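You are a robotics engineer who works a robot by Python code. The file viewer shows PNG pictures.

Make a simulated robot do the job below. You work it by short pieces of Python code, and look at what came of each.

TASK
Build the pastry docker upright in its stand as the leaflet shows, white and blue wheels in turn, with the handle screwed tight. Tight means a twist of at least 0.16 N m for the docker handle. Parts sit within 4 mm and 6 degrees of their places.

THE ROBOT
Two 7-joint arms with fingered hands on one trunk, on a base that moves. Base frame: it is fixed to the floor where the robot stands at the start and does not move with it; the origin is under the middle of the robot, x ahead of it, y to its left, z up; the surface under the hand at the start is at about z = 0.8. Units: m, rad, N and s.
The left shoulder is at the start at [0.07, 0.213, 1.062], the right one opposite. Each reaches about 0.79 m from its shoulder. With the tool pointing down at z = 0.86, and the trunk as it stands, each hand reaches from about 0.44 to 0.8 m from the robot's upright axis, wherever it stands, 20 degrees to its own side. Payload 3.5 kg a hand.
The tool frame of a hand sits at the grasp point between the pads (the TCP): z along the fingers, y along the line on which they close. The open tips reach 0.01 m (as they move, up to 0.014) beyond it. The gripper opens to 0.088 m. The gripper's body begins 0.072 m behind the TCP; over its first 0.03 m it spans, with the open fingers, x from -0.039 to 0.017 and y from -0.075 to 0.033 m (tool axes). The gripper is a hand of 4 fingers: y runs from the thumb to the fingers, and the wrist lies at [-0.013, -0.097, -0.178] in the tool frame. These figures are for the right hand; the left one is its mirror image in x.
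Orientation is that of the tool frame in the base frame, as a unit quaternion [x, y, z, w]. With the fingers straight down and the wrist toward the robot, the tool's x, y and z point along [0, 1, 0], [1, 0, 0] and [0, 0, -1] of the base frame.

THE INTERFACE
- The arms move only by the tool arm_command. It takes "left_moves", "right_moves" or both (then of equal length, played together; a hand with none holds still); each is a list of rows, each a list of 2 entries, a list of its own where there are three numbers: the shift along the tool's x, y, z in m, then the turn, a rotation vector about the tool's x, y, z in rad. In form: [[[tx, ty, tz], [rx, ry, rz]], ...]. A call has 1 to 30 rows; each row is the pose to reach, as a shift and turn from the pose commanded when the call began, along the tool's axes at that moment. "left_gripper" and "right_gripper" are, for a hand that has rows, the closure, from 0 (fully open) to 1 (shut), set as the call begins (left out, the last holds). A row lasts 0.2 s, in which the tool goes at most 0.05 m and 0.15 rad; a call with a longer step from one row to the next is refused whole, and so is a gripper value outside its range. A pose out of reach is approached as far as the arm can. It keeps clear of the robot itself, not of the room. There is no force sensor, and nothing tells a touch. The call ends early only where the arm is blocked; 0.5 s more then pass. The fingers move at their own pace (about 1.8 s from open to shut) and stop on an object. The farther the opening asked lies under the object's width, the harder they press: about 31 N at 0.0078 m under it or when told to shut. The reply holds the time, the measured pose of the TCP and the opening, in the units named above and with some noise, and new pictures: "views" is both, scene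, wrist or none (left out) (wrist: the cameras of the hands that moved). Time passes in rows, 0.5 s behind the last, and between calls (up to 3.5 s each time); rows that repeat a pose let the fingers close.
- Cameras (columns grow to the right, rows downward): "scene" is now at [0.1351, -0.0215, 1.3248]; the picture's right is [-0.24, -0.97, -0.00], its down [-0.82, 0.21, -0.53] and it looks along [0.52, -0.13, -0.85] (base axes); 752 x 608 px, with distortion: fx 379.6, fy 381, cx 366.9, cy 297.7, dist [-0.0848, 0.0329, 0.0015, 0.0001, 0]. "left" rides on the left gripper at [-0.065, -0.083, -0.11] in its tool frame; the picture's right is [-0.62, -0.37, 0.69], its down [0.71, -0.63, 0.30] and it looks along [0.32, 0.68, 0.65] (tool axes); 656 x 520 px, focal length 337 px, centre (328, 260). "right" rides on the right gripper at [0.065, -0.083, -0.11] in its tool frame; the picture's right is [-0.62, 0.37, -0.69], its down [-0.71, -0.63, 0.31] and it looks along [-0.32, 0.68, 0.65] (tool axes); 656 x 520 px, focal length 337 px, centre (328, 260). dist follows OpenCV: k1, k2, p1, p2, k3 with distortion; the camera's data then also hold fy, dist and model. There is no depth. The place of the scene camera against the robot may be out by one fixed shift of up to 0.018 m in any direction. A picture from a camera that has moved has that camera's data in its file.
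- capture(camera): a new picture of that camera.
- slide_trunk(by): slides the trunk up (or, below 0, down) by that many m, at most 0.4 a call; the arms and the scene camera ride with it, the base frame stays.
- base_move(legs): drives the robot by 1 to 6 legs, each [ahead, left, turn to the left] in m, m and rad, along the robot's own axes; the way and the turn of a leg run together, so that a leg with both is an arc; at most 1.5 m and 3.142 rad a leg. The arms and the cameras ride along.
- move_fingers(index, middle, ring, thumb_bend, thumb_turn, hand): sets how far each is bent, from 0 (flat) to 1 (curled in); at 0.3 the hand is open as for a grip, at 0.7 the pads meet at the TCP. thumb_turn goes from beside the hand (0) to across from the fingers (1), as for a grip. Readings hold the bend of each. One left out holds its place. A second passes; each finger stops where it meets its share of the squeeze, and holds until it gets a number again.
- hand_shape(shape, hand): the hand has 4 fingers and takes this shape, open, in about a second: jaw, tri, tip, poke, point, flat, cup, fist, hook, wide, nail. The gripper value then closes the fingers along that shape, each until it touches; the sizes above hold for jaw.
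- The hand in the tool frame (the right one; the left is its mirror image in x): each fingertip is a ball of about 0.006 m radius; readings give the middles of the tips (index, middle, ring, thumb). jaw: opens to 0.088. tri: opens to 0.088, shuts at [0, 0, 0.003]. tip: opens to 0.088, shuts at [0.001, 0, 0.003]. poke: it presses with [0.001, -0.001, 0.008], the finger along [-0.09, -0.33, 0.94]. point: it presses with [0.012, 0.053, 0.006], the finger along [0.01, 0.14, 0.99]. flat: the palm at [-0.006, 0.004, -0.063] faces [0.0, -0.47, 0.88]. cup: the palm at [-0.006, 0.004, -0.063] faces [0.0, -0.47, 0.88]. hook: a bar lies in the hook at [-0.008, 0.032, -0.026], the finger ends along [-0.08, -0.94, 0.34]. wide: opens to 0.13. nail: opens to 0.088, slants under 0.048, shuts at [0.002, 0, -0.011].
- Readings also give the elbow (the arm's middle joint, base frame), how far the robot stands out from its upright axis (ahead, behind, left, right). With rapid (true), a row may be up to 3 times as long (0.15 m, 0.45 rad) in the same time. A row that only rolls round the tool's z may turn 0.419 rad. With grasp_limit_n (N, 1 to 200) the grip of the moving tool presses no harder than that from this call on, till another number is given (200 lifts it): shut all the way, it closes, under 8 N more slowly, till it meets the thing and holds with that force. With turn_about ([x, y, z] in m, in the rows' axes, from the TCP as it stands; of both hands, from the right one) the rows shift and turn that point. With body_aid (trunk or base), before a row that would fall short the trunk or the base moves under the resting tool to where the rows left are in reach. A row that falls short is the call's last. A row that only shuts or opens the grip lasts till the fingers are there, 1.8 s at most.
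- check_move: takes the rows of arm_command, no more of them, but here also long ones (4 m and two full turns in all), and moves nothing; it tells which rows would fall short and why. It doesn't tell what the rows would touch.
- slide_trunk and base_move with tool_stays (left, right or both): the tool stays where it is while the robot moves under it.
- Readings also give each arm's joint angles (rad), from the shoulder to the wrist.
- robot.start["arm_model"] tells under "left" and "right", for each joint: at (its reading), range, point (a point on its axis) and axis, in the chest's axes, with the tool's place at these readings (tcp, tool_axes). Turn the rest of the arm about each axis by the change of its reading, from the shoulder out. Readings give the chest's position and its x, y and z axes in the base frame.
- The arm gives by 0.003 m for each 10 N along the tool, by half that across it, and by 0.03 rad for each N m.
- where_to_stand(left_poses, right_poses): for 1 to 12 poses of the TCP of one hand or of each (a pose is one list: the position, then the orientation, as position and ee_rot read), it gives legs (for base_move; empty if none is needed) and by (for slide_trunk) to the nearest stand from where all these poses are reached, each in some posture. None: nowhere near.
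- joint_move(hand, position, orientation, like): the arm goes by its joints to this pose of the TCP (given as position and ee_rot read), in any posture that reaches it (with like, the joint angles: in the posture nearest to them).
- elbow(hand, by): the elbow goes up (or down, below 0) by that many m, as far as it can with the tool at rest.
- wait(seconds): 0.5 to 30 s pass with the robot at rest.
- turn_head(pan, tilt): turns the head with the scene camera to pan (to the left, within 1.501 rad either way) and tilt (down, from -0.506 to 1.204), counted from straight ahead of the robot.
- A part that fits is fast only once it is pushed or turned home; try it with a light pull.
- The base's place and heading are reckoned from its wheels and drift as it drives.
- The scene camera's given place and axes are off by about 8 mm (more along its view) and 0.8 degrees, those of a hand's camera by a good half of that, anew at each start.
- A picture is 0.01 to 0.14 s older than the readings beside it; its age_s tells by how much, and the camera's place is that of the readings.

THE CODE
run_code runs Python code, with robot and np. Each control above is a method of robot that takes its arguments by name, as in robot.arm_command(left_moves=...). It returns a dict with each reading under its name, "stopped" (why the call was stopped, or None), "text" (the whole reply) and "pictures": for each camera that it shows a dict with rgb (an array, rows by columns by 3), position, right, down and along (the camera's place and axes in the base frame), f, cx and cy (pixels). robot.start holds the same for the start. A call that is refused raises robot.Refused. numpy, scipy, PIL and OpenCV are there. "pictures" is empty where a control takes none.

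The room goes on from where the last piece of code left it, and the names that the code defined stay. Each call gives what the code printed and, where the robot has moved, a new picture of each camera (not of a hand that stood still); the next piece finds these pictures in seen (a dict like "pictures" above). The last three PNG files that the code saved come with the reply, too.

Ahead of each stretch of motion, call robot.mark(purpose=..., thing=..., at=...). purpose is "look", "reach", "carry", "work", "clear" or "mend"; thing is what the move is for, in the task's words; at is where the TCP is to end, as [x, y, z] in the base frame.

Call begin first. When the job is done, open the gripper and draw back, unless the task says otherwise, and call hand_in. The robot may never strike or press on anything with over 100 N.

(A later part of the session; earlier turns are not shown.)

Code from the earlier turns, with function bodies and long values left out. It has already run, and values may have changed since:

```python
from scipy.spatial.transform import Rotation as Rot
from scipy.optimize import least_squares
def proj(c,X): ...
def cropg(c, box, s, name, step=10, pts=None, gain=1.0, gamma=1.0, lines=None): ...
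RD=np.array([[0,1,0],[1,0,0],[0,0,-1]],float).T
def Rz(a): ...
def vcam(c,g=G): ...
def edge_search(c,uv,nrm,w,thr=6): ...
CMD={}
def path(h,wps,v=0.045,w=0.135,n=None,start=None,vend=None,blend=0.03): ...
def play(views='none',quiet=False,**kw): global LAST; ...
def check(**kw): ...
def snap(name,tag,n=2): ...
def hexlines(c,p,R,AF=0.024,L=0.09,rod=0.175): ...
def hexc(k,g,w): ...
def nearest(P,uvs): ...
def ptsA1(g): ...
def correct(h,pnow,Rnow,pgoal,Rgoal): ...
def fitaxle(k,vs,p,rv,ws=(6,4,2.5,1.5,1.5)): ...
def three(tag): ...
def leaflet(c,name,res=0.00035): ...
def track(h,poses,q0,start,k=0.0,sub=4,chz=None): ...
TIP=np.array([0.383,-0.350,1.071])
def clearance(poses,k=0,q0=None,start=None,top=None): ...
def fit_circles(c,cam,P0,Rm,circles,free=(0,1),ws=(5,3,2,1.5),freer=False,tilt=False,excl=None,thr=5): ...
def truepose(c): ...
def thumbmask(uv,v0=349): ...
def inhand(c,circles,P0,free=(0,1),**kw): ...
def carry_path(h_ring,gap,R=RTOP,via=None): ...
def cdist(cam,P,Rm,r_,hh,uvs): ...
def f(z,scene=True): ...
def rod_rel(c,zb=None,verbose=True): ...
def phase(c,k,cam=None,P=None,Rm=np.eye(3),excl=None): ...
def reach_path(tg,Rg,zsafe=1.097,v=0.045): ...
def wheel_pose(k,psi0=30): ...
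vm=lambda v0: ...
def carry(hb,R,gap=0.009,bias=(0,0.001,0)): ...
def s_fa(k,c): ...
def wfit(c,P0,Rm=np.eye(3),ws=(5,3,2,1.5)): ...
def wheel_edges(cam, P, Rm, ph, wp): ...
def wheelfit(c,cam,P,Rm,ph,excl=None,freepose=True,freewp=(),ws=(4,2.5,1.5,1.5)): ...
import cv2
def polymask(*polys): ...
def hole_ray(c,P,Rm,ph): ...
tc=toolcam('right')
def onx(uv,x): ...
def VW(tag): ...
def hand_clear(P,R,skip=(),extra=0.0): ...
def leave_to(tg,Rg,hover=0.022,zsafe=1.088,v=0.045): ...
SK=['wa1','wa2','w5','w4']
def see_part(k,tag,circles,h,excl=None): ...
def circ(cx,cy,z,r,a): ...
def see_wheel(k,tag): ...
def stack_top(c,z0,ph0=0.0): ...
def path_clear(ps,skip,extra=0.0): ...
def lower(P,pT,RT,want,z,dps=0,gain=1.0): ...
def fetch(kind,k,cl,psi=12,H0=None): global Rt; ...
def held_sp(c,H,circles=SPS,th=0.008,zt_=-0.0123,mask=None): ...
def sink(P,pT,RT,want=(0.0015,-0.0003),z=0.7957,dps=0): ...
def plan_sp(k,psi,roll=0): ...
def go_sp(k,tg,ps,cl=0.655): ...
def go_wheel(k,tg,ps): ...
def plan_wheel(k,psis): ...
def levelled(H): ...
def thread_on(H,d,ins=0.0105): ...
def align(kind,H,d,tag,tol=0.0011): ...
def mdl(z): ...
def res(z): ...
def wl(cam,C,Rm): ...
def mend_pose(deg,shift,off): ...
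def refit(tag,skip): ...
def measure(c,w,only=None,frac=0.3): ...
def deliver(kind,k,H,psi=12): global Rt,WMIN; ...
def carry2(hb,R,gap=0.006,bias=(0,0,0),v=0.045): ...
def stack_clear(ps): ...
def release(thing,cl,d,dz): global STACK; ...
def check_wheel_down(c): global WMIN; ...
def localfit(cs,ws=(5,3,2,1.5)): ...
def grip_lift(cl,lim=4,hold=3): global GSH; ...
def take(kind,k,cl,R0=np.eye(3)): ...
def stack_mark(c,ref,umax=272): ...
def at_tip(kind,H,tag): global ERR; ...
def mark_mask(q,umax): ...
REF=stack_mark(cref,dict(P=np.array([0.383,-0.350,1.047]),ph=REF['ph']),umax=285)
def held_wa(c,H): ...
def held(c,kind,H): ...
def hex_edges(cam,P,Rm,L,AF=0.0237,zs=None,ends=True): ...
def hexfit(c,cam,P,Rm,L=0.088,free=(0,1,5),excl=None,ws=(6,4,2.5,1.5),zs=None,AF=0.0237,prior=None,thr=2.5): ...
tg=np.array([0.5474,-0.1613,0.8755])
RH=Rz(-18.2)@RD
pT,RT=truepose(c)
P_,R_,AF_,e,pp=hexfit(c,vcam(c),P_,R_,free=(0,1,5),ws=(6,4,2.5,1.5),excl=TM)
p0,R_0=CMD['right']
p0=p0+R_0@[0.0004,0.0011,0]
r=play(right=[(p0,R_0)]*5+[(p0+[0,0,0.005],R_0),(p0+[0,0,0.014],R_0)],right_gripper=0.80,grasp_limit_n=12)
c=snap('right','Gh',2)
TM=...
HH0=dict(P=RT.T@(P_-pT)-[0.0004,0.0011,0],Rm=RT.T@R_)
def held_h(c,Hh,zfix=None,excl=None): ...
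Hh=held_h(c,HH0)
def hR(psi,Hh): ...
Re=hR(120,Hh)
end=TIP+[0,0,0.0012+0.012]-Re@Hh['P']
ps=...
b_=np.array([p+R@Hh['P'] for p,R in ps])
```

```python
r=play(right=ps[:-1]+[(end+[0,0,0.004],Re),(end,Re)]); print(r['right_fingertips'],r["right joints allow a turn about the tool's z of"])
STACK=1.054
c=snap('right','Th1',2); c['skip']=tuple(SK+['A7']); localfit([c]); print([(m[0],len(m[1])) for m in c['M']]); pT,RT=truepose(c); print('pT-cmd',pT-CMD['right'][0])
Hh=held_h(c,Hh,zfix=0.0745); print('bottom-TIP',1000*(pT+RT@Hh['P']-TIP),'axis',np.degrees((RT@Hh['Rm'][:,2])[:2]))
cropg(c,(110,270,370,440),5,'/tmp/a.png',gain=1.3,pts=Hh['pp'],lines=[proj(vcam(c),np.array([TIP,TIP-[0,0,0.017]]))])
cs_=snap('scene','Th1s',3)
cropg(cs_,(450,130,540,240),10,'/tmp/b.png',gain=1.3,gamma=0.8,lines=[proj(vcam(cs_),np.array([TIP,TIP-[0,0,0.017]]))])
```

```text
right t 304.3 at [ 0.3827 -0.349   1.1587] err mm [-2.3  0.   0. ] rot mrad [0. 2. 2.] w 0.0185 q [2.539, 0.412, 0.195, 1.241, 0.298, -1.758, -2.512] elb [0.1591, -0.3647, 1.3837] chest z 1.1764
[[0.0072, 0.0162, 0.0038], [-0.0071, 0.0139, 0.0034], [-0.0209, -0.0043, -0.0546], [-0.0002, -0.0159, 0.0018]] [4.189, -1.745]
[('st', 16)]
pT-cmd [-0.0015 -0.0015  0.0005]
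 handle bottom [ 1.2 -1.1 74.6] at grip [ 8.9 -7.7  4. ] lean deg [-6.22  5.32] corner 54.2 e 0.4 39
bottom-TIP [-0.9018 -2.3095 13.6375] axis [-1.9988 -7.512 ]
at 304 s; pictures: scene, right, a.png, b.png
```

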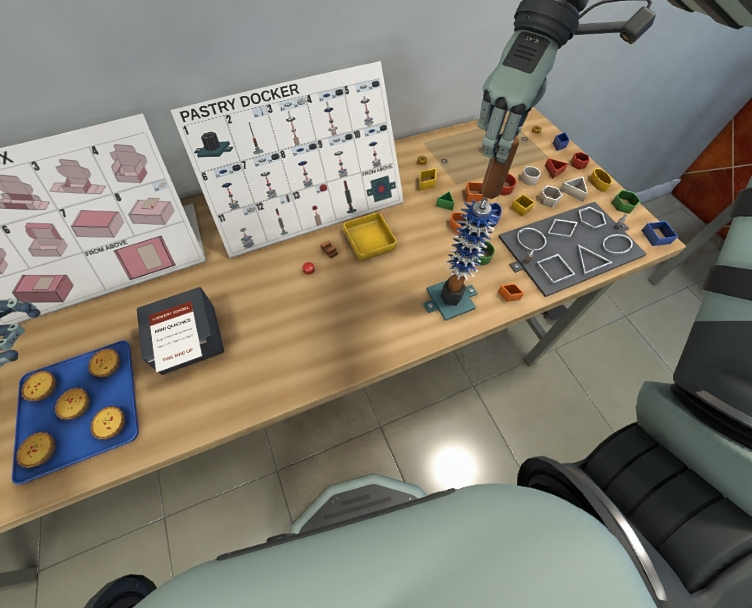

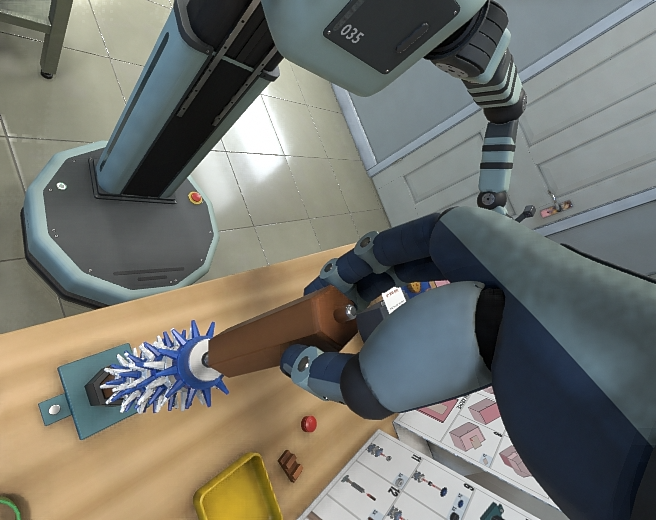

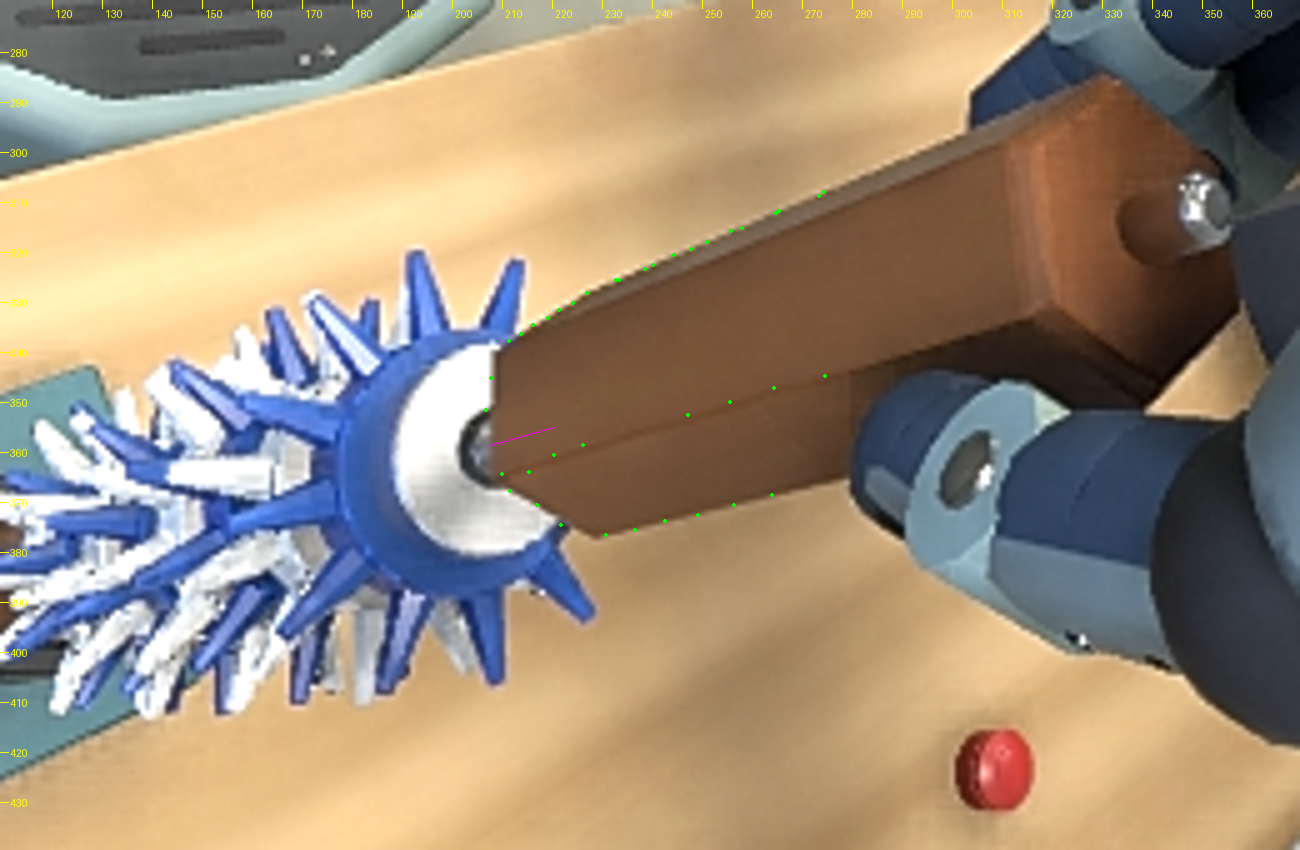

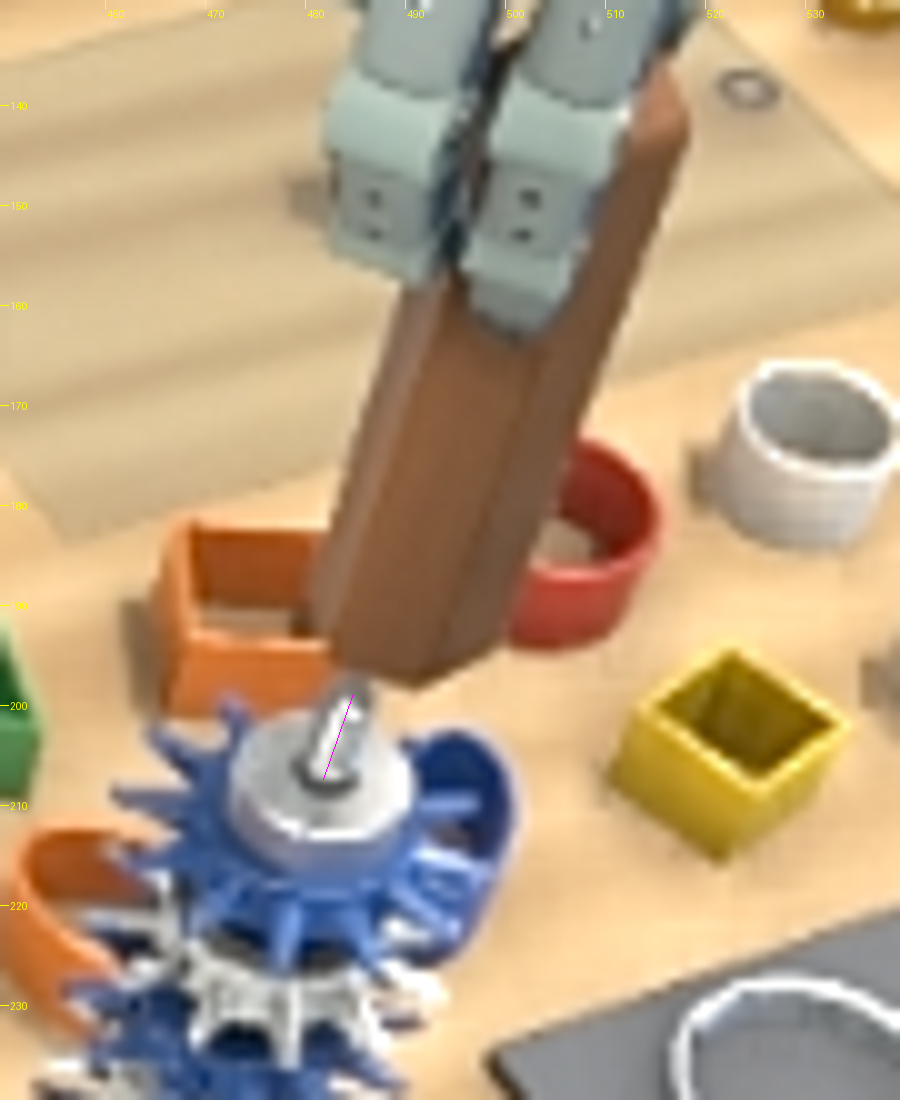

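```python
def circle_meas(c,cam,P,r_,w,excl=None,n_=40,a0=0,a1=360):
    a=np.radians(np.linspace(a0,a1,n_,endpoint=False)); X=np.c_[r_*np.cos(a),r_*np.sin(a),0*a]; X2=np.c_[r_*np.cos(a+1e-3),r_*np.sin(a+1e-3),0*a]
    uv=proj(cam,X+P); t=proj(cam,X2+P)-uv; t/=np.linalg.norm(t,axis=1)[:,None]; n=np.c_[-t[:,1],t[:,0]]
    m,ok=edge_search(c,uv,n,w,3)
    if excl is not None: ok&=~excl(uv)
    return X[ok],m[ok],n[ok]
def hex_meas(c,cam,P,Rm,w,excl=None,zs=None):
    X,T,ID=hex_edges(cam,P,Rm,0.088,0.0238,zs); uv=proj(cam,X@Rm.T+P); t=proj(cam,(X+T*1e-4/np.linalg.norm(T,axis=1)[:,None])@Rm.T+P)-uv; t/=np.linalg.norm(t,axis=1)[:,None]; n=np.c_[-t[:,1],t[:,0]]
    m,ok=edge_search(c,uv,n,w,2.5)
    if excl is not None: ok&=~excl(uv)
    return X[ok],m[ok],n[ok]
def hull_mask(cam,P,Rm,grow=1.5):
    a=np.arange(6)*np.pi/3; X=np.vstack([np.c_[0.01374*np.cos(a),0.01374*np.sin(a),np.full(6,z)] for z in (0,0.088)])
    h=cv2.convexHull(proj(cam,X@Rm.T+P).astype(np.float32))
    return lambda uv:np.array([cv2.pointPolygonTest(h,(float(u),float(v)),True)>-grow for u,v in uv])
def peg_px(c,guess):
    g=np.asarray(c['rgb'],float); u0,v0=np.round(guess).astype(int); p=g[v0-10:v0+11,u0-10:u0+11]
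    w_=((p[...,2]>0.85*p[...,0])&(p.mean(2)>75))*1.0; yy,xx=np.mgrid[-10:11,-10:11]; w_*=(xx**2+yy**2<75)
    return np.array([u0+(w_*xx).sum()/w_.sum(),v0+(w_*yy).sum()/w_.sum()])
WASH=np.array([0.383,-0.350,1.0538])
def joint(c,cs,Hh,gprior=(0.002,0.0002),gs=0.001,zb=0.0745,zs_=0.001,show=True,use_s=True):
    pT,RT=truepose(c); qh=vcam(c); qs=vcam(cs)
    P=pT+RT@Hh['P']; Rm=RT@Hh['Rm']; z=np.zeros(12)
    def un(z): return P+z[:3],Rm@Rot.from_rotvec(z[3:6]*[10,10,70]).as_matrix(),z[6:9],z[9:12]
    for w in (5,3,2,1.5):
        P1,R1,dh,ds=un(z)
        A1=hex_meas(c,qh,P1-dh,R1,w,excl=TM); hm=hull_mask(qh,P1-dh,R1)
        A2=circle_meas(c,qh,WASH-dh,0.0127,min(w,3),excl=hm); A3=circle_meas(c,qh,np.array([*REF['P'][:2],1.047])-dh,0.0168,min(w,3),excl=lambda uv:hm(uv)|(uv[:,0]>proj(qh,WASH-dh)[0]))
        pg=peg_px(c,proj(qh,P1-dh+R1[:,2]*0.0965))
        ws_=min(w,3)*0.8
        B1=hex_meas(cs,qs,P1-ds,R1,ws_,zs=np.linspace(0.003,ZS_MAX,10)); B2=circle_meas(cs,qs,WASH-ds,0.0127,min(ws_,1.5),excl=hull_mask(qs,P1-ds,R1,1),n_=30)
        def res(z):
            P1,R1,dh,ds=un(z); f=lambda cam,X,A:((proj(cam,X)-A[1])*A[2]).sum(1) if len(X)>1 else np.zeros(0)
            Pt=RT.T@(P1-dh-pT); at=RT.T@R1[:,2]; g=Pt+at*(Pt[2]-0.004)/-at[2]
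            return np.r_[f(qh,A1[0]@R1.T+P1-dh,A1),f(qh,A2[0]+WASH-dh,A2),0.5*f(qh,A3[0]+[*REF['P'][:2],1.047]-dh,A3),1.5*(proj(qh,P1-dh+R1[:,2]*0.0965)-pg),
                         use_s*f(qs,B1[0]@R1.T+P1-ds,B1),f(qs,B2[0]+WASH-ds,B2),0.4*(g[:2]-gprior)/gs,0.4*(Pt[2]-zb)/zs_,0.4*dh/0.0015,0.4*ds/0.003]
        s=least_squares(res,z,loss='cauchy',f_scale=0.6,x_scale=0.001); z=s.x
    P1,R1,dh,ds=un(z); Pt=RT.T@(P1-dh-pT); Rt_=RT.T@R1; g=Pt+Rt_[:,2]*(Pt[2]-0.004)/-Rt_[2,2]
    print(' bottom-TIP',np.round(1000*(P1-TIP),1),'lean',np.round(np.degrees(R1[:2,2]),1),'corner',round(np.degrees(np.arctan2(R1[1,0],R1[0,0]))%60,1),'| tool bottom',np.round(1000*Pt,1),'grip',np.round(1000*g[:2],1),'corner',round(np.degrees(np.arctan2(Rt_[1,0],Rt_[0,0]))%60,1),'| dh',np.round(1000*dh,1),'ds',np.round(1000*ds,1),'e',round(np.median(np.abs(s.fun)),2),'pT-cmd',np.round(1000*(pT+dh-CMD['right'][0]),1))
    if show:
        cropg(c,(150,270,380,430),4,'/tmp/a.png',gain=1.3,pts=np.vstack([A1[1],A2[1],A3[1],[pg]]),lines=hexlines(qh,P1-dh+R1[:,2]*0.088,R1,0.0238,0.088,0.009))
        cropg(cs,(455,145,530,230),10,'/tmp/b.png',gain=1.3,gamma=0.8,pts=np.vstack([B1[1],B2[1]]),lines=[proj(qs,np.array([TIP,WASH])-ds),proj(qs,np.array([P1,P1+R1[:,2]*0.04])-ds)])
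    return dict(P=Pt,Rm=Rt_,W=P1,RW=R1,pT=pT+dh,RT=RT,dh=dh,ds=ds)
ZS_MAX=0.04
H1=held_h(VW('Gh'),HH0)
J=joint(c,cs_,H1,use_s=False,show=False)
J=joint(c,cs_,J)
```

```text
handle bottom [ 1.3 -0.2 74.5] at grip [2.2 0.2 4. ] lean deg [-0.67 -0.25] corner 54.1 e 0.16 39
 bottom-TIP [-1.5 -2.6 12.9] lean [-1.3  0.4] corner 38.3 | tool bottom [ 1.3 -1.4 74.8] grip [3.3 0.1] corner 51.8 | dh [-0.7  0.  -0.5] ds [ 2.2 -2.6 -3.8] e 0.12 pT-cmd [-2.2 -1.5  0. ]
 bottom-TIP [-1.5 -2.6 12.7] lean [-1.3  0.6] corner 38.2 | tool bottom [ 1.2 -1.3 75. ] grip [3.2 0.3] corner 52.0 | dh [-0.7  0.  -0.5] ds [ 0.7 -1.  -1.8] e 0.22 pT-cmd [-2.2 -1.5 -0. ]
at 304 s; pictures: a.png, b.png
```

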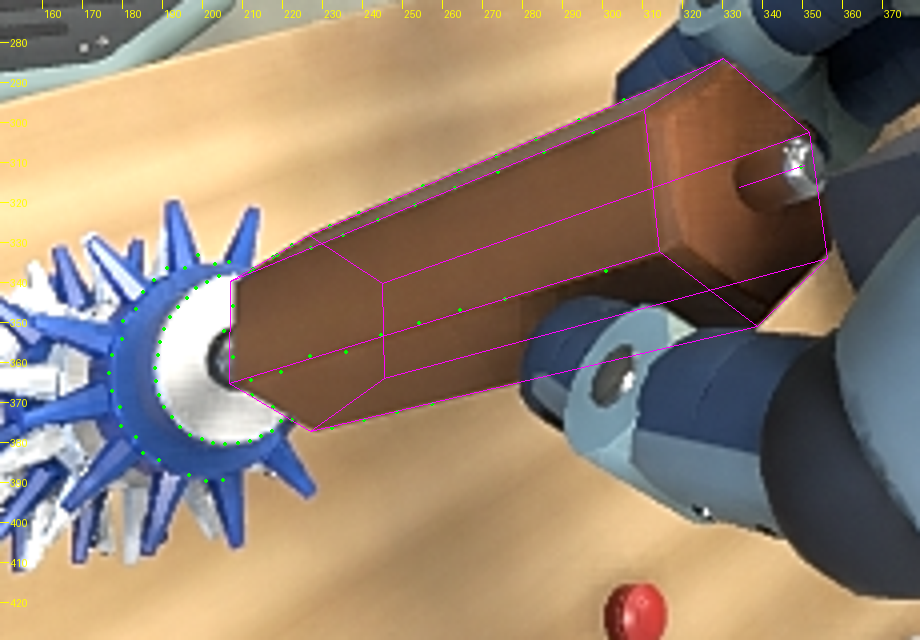

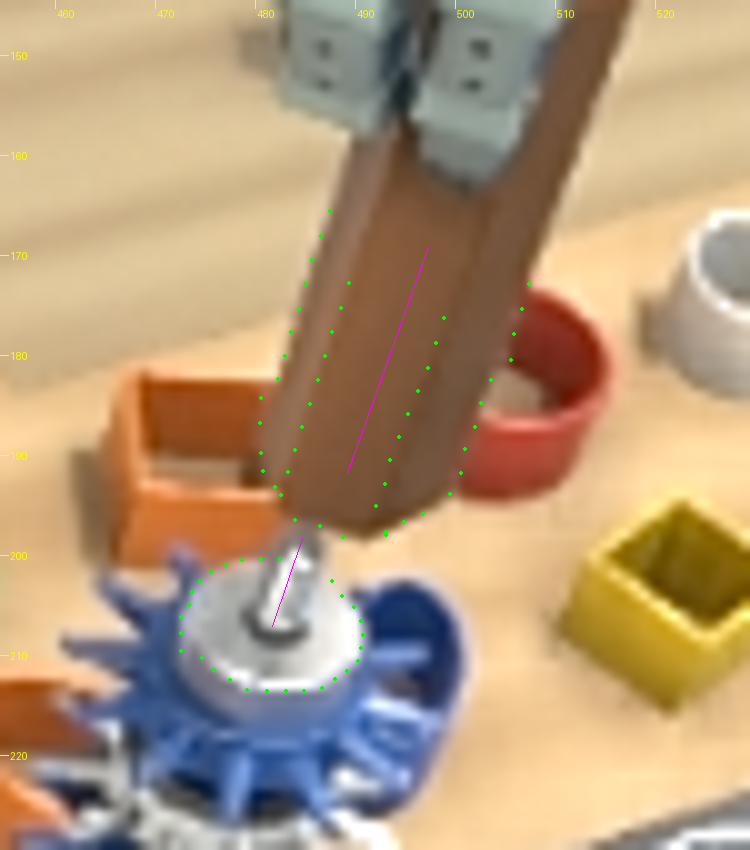

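```python
def hlook(tag,J,**kw):
    c=snap('right',tag,2); c['skip']=tuple(SK+['A7']); localfit([c]); cs=snap('scene',tag+'s',3)
    J=joint(c,cs,J,gprior=(0.003,0.0002),**kw); J['c']=c; J['cs']=cs; return J
def hmove(J,gap,gain=0.75,level=True,n=2):
    p,R=CMD['right']; d=J['W']-TIP; Rn=R
    if level: Rn=Rot.from_rotvec(np.cross(J['RW'][:,2],[0,0,1.])).as_matrix()@R
    pn=p+R@J['P']-Rn@J['P']-[gain*d[0],gain*d[1],d[2]-gap]; dz=d[2]-gap
    return play(right=[(pn+[0,0,dz*(n-1-i)/n],Rn) for i in range(n)])
r=hmove(J,0.004)
J=hlook('Th2',J)
```

```text
right t 305.2 at [ 0.3875 -0.3479  1.1516] err mm [-0.3 -0.   1.6] rot mrad [-2.  4.  0.] w 0.0198 q [2.498, 0.408, 0.208, 1.211, 0.297, -1.772, -2.503] elb [0.1688, -0.3663, 1.377] chest z 1.1764
 bottom-TIP [1.5 0.7 5.5] lean [-0.1 -0.7] corner 37.9 | tool bottom [ 0.6 -1.  75. ] grip [ 3.1 -0.1] corner 52.2 | dh [-0.6 -0.2  0.7] ds [ 1.4 -1.8 -2.8] e 0.22 pT-cmd [-0.6 -0.5  1.4]
at 305 s; pictures: scene, right, a.png, b.png
```

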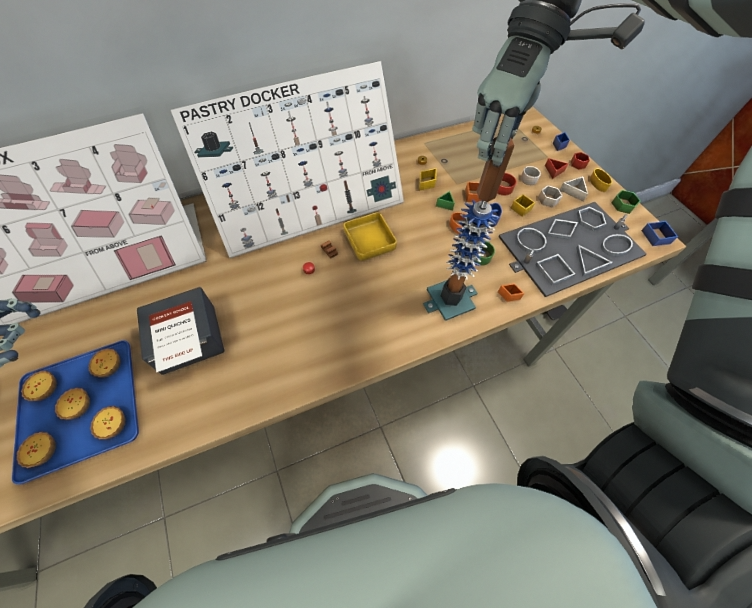

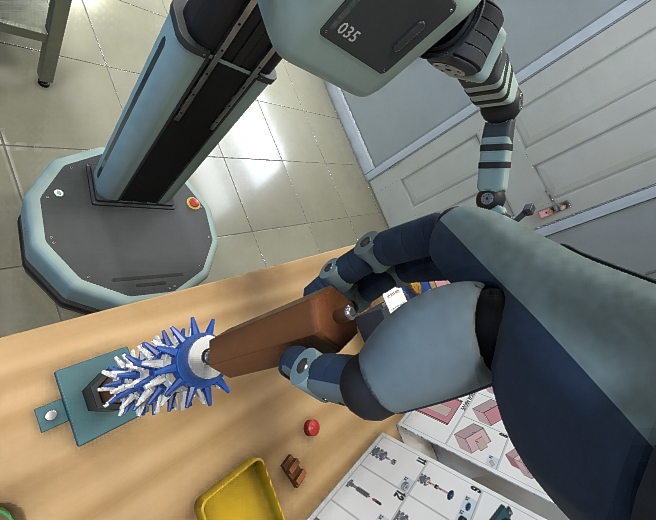

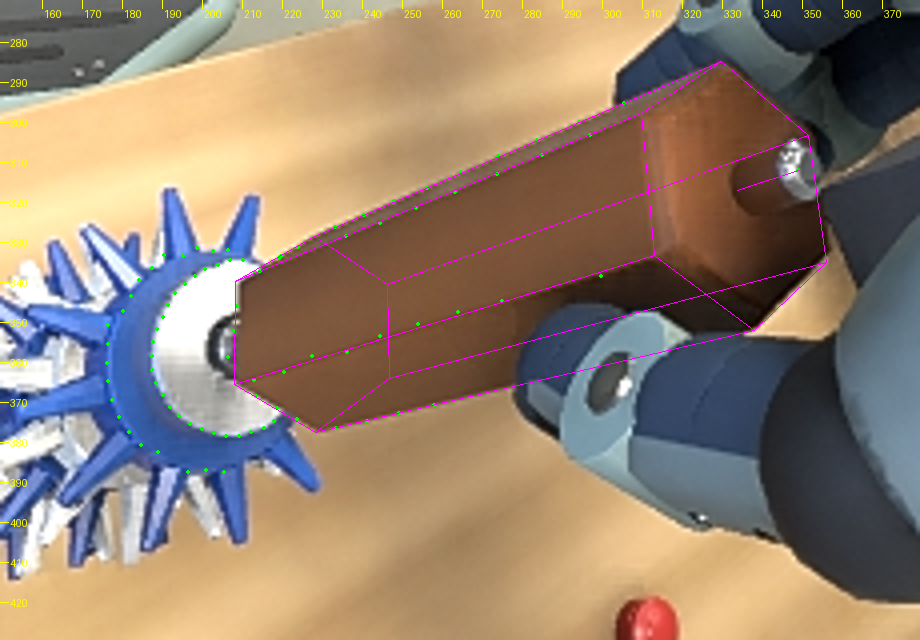

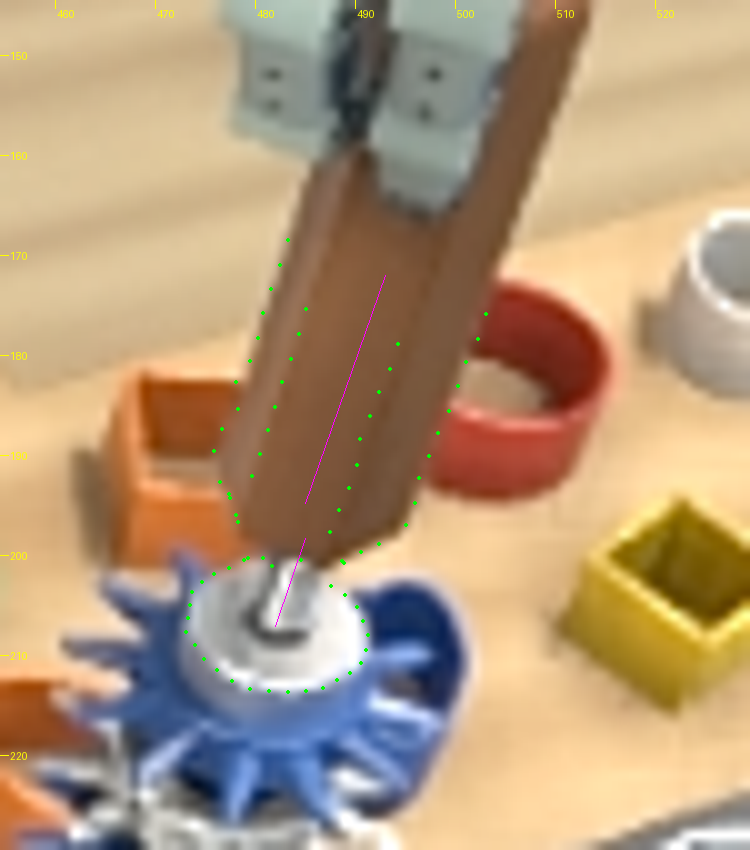

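```python
robot.mark(purpose='work',thing='docker handle',at=[0.386,-0.349,1.14])
p,R=CMD['right']; d=J['W']-TIP; pn=p-[0.6*d[0],0.6*d[1],0]
r=play(right=[(pn-[0,0,z],R) for z in (0.0025,0.005,0.0068,0.0083)]); print(r['right_fingertips'])
J=hlook('Th3',J)
```

```text
right t 306.5 at [ 0.3879 -0.349   1.1435] err mm [ 1.  -0.7  1.8] rot mrad [-1.  2.  0.] w 0.0177 q [2.492, 0.415, 0.208, 1.229, 0.293, -1.747, -2.505] elb [0.1661, -0.3691, 1.3747] chest z 1.1764
[[0.0082, 0.0165, 0.0042], [-0.0071, 0.0139, 0.0034], [-0.0204, -0.0057, -0.0495], [0.0008, -0.017, 0.0031]]
 bottom-TIP [-0.7  0.7 -3.4] lean [ 1.8 -0.8] corner 37.9 | tool bottom [ 2.4  0.2 75.9] grip [ 3.  -0.3] corner 52.2 | dh [-0.9  0.1  0.4] ds [ 0.6 -0.8 -1.3] e 0.23 pT-cmd [ 0.3 -0.3  1.7]
at 306 s; pictures: scene, right, a.png, b.png
```

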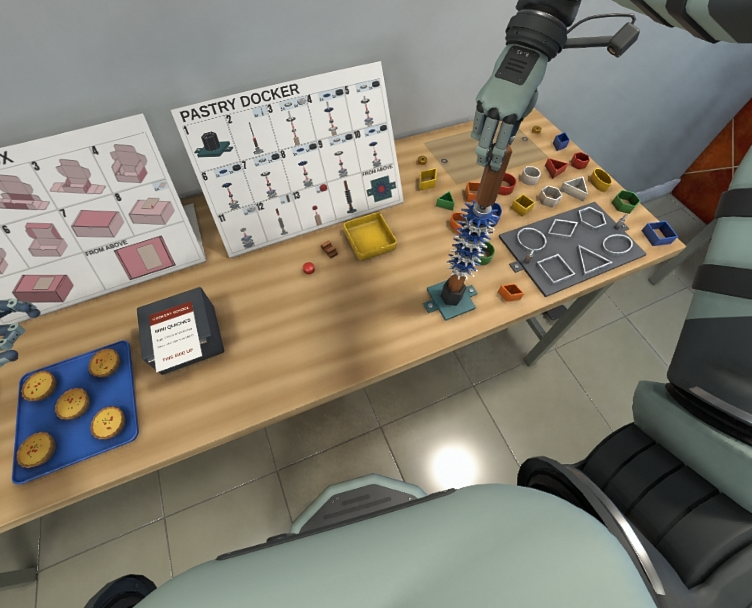

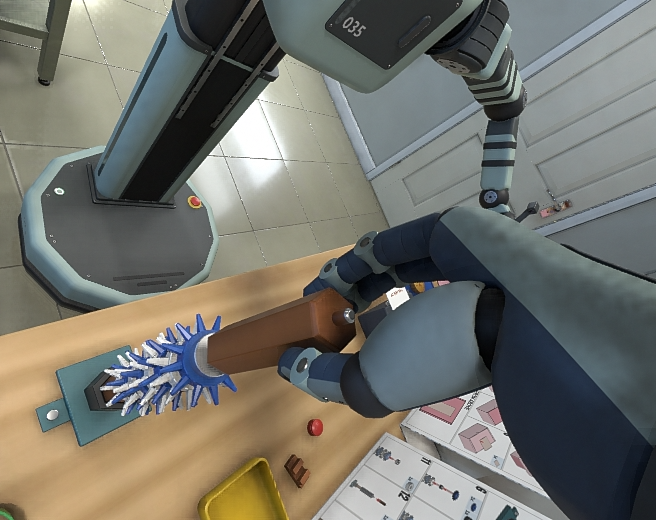

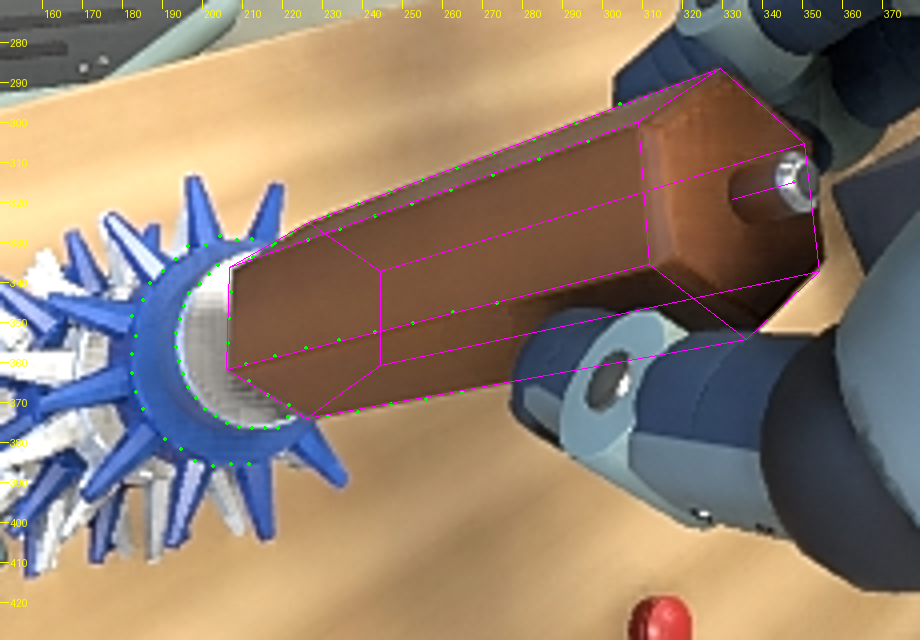

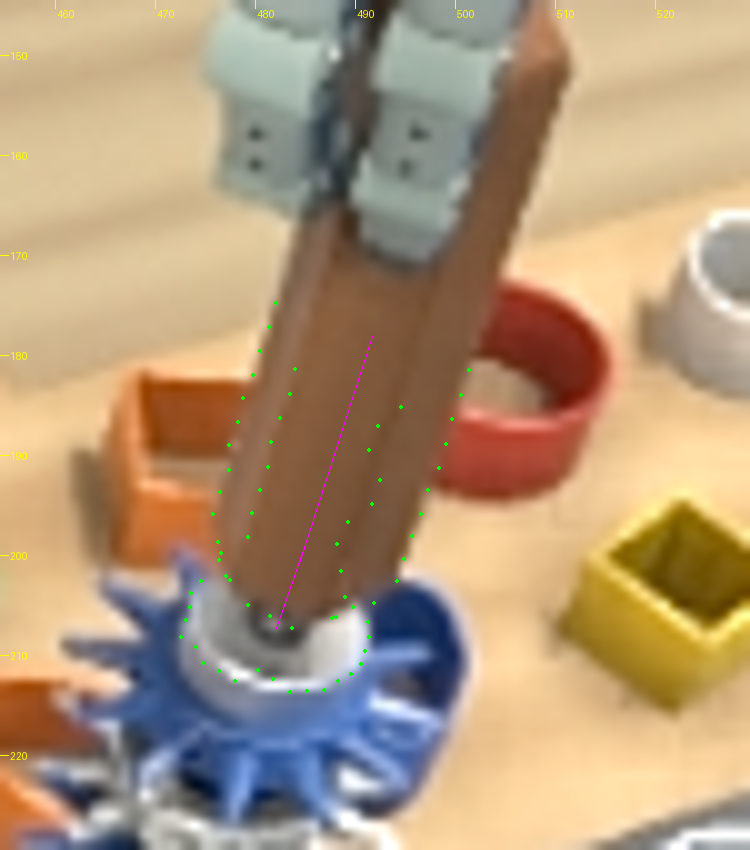

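```python
p,R=CMD['right']; pn=p+[-0.0012,0.0005,0]
r=play(right=[(pn-[0,0,z],R) for z in (0.002,0.004,0.0055)]); print(r['right_fingertips'])
ZS_MAX=0.04
J=hlook('Th4',J,zs_=0.002)
```

```text
right t 307.5 at [ 0.3851 -0.3466  1.1373] err mm [-0.6  1.2  1.1] rot mrad [-3. -0.  0.] w 0.0187 q [2.494, 0.422, 0.208, 1.253, 0.291, -1.726, -2.505] elb [0.1673, -0.3706, 1.3767] chest z 1.1772
[[0.0072, 0.0158, 0.0037], [-0.0071, 0.0139, 0.0034], [-0.0213, -0.0049, -0.0518], [-0.0002, -0.0156, 0.0016]]
 bottom-TIP [-0.   1.2 -9.1] lean [-0.2 -0.4] corner 38.0 | tool bottom [ 0.5 -1.  74.6] grip [3.1 0.1] corner 52.0 | dh [-0.1 -0.3 -1. ] ds [-0.7  1.2 -0.2] e 0.22 pT-cmd [-0.2 -0.1  0.3]
at 307 s; pictures: scene, right, a.png, b.png
```

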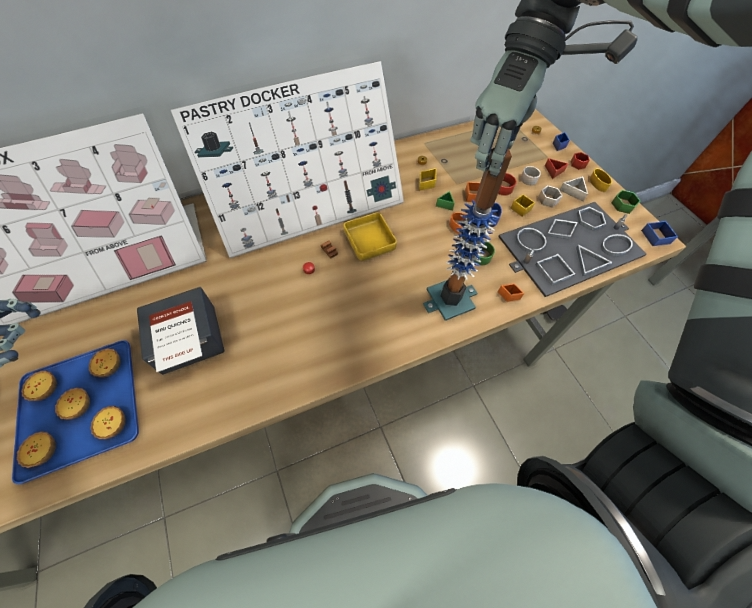

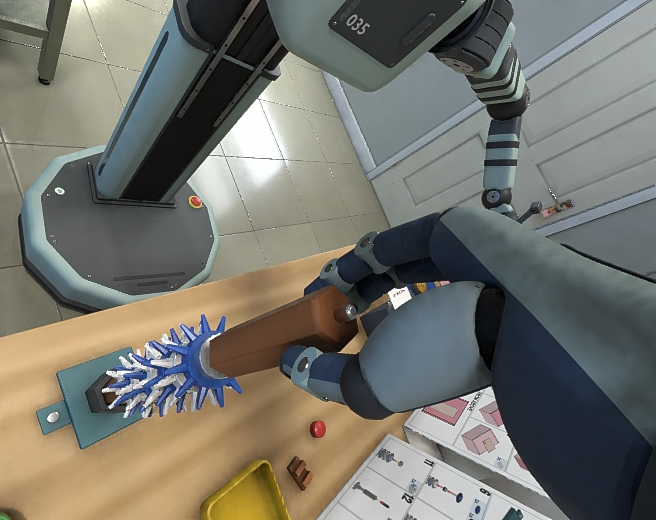

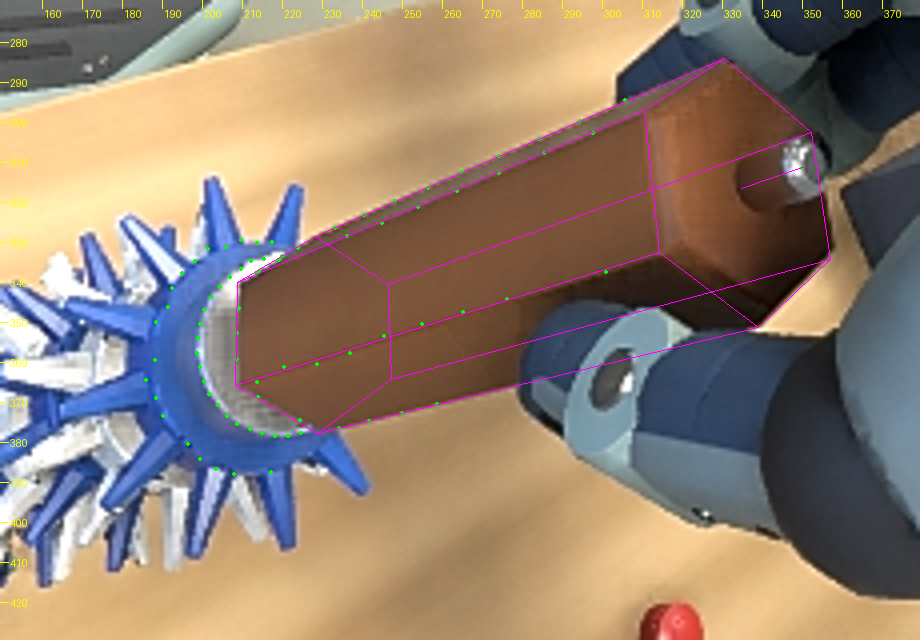

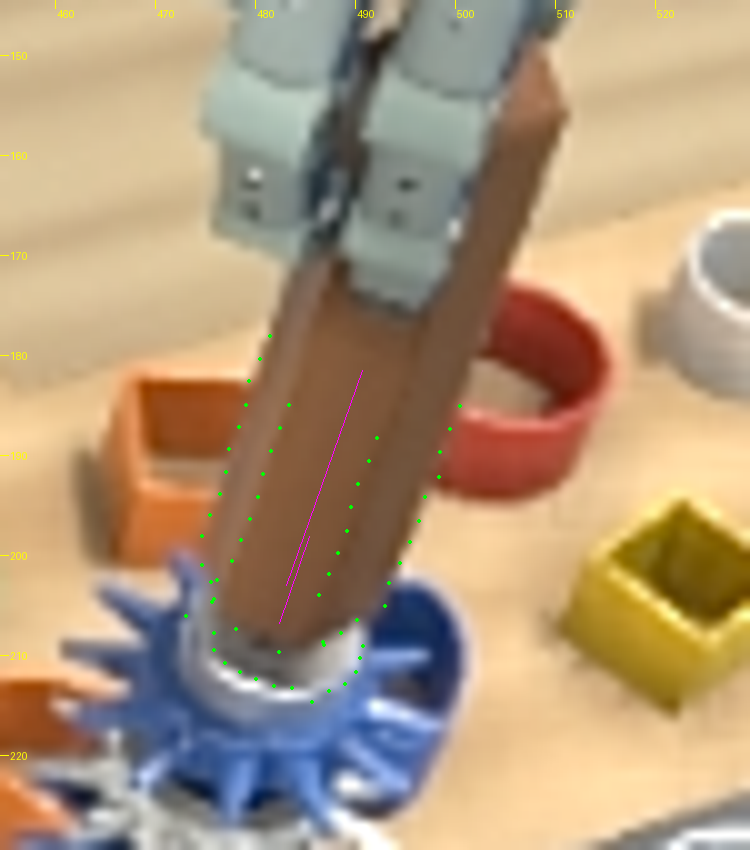

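```python
p,R=CMD['right']; pn=p+[0,-0.0004,0]
r=play(right=[(pn-[0,0,z],R) for z in (0.002,0.004)]); print(r['right_fingertips'])
J=hlook('Th5',J,zs_=0.003)
for t_ in ('Th1','Th2','Th3','Th4','Th5'): print(t_,peg_px(VW(t_),np.array([349,312.])))
```

```text
right t 308.3 at [ 0.3849 -0.3471  1.1342] err mm [-0.8  1.1  2. ] rot mrad [-3. -0.  0.] w 0.0185 q [2.491, 0.424, 0.209, 1.26, 0.29, -1.716, -2.505] elb [0.1651, -0.3708, 1.3725] chest z 1.1771
[[0.0072, 0.0158, 0.0037], [-0.0073, 0.0128, 0.0038], [-0.0207, -0.004, -0.0532], [-0.0002, -0.0156, 0.0016]]
 bottom-TIP [  0.    2.5 -11.9] lean [-0.2 -0.9] corner 38.5 | tool bottom [ 1.3 -1.  70.8] grip [ 3.9 -0.5] corner 51.6 | dh [ 0.3  1.2 -4.2] ds [0.2 0.9 2.8] e 0.3 pT-cmd [ 0.3  2.  -2.4]
Th1 [349.6667 311.1282]
Th2 [348.9457 312.0978]
Th3 [347.4595 313.9595]
Th4 [350.0106 311.4574]
Th5 [354.1739 309.8043]
at 308 s; pictures: scene, right, a.png, b.png
```

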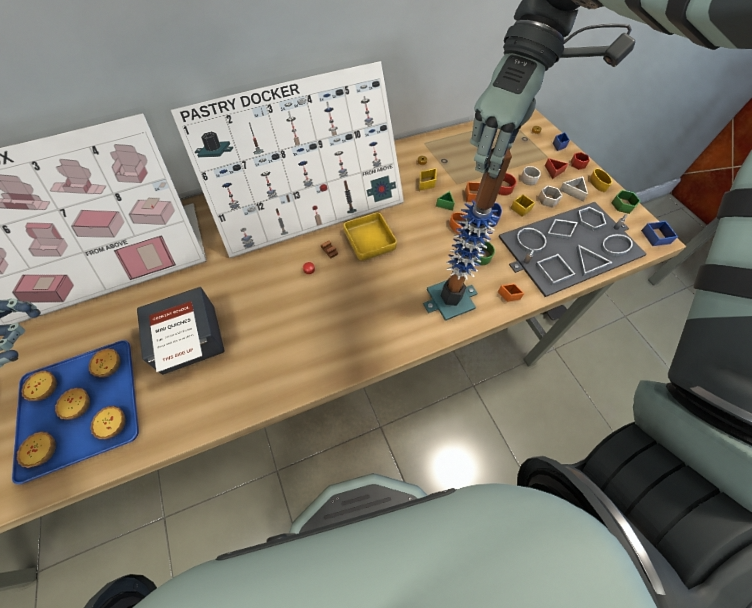

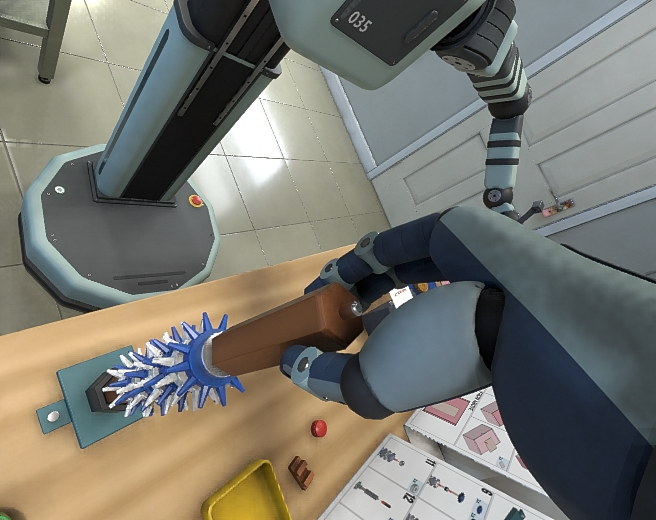

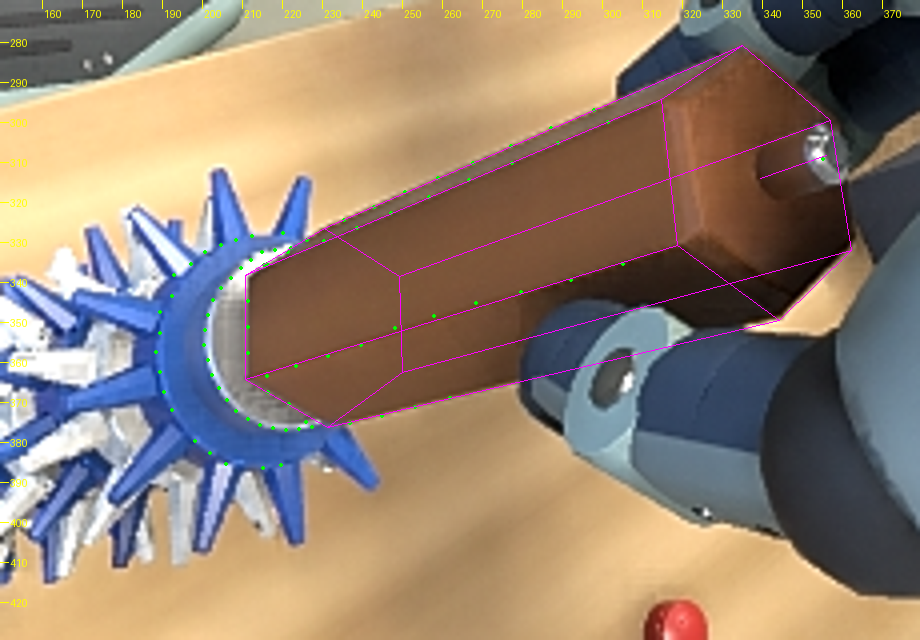

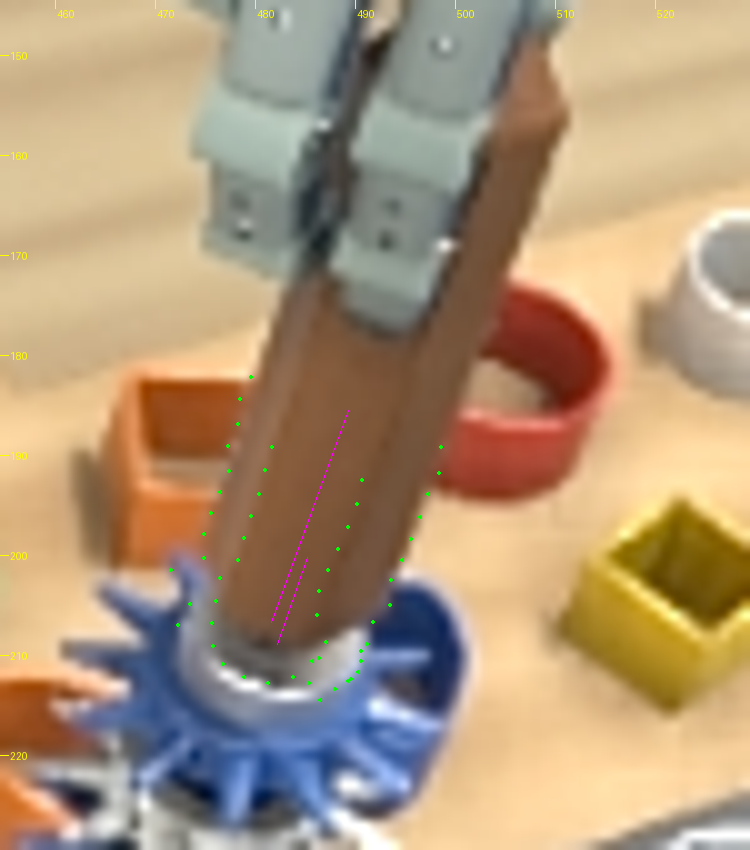

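```python
AX=np.array([0.3833,-0.3499])
def psi_of(R): return np.degrees(np.arctan2(R[1,1],R[0,1]))
def stroke(dpsi,dz,g=(0.003,0,0.004),step=8.2,A=None):
    p0,R0_=CMD['right']; g=np.array(g); a0=p0+R0_@g; A=AX if A is None else A
    n=int(np.ceil(abs(dpsi)/step+1.2)); w_=np.ones(n); w_[0]=0.55; w_[-1]=0.35; w_[-2]=0.8; t=np.cumsum(w_)/w_.sum(); out=[]
    for s in t:
        R=Rz(dpsi*s)@R0_; a=a0.copy(); a[:2]+=(A-a0[:2])*min(1,3*s); a[2]+=dz*s; out.append((a-R@g,R))
    return out
ps=stroke(-180,-0.002); print(len(ps),CMD['right'][0]+CMD['right'][1]@[0.003,0,0.004])
r=play(right=ps); print(r['right_fingertips'],r["right joints allow a turn about the tool's z of"])
ZS_MAX=0.04
c=snap('right','Th6',2); cs_=snap('scene','Th6s',3); cl_=snap('left','Th6l',3)
cropg(c,(150,270,380,430),4,'/tmp/a.png',gain=1.3)
cropg(cs_,(455,145,530,230),10,'/tmp/b.png',gain=1.3,gamma=0.8)
```

```text
24 [ 0.383  -0.3497  1.1283]
right t 313.6 at [ 0.3796 -0.3495  1.1324] err mm [-1.   1.9  2.2] rot mrad [-4.  2. -2.] w 0.0191 q [2.784, 0.41, 0.623, 2.032, 1.279, -0.26, 0.504] elb [0.1032, -0.3438, 1.4277] chest z 1.1767
[[0.0072, 0.0158, 0.0037], [-0.0079, 0.0146, 0.0023], [-0.0209, -0.0054, -0.0524], [-0.0002, -0.0156, 0.0016]] [1.396, -4.712]
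at 314 s; pictures: scene, right, a.png, b.png
```

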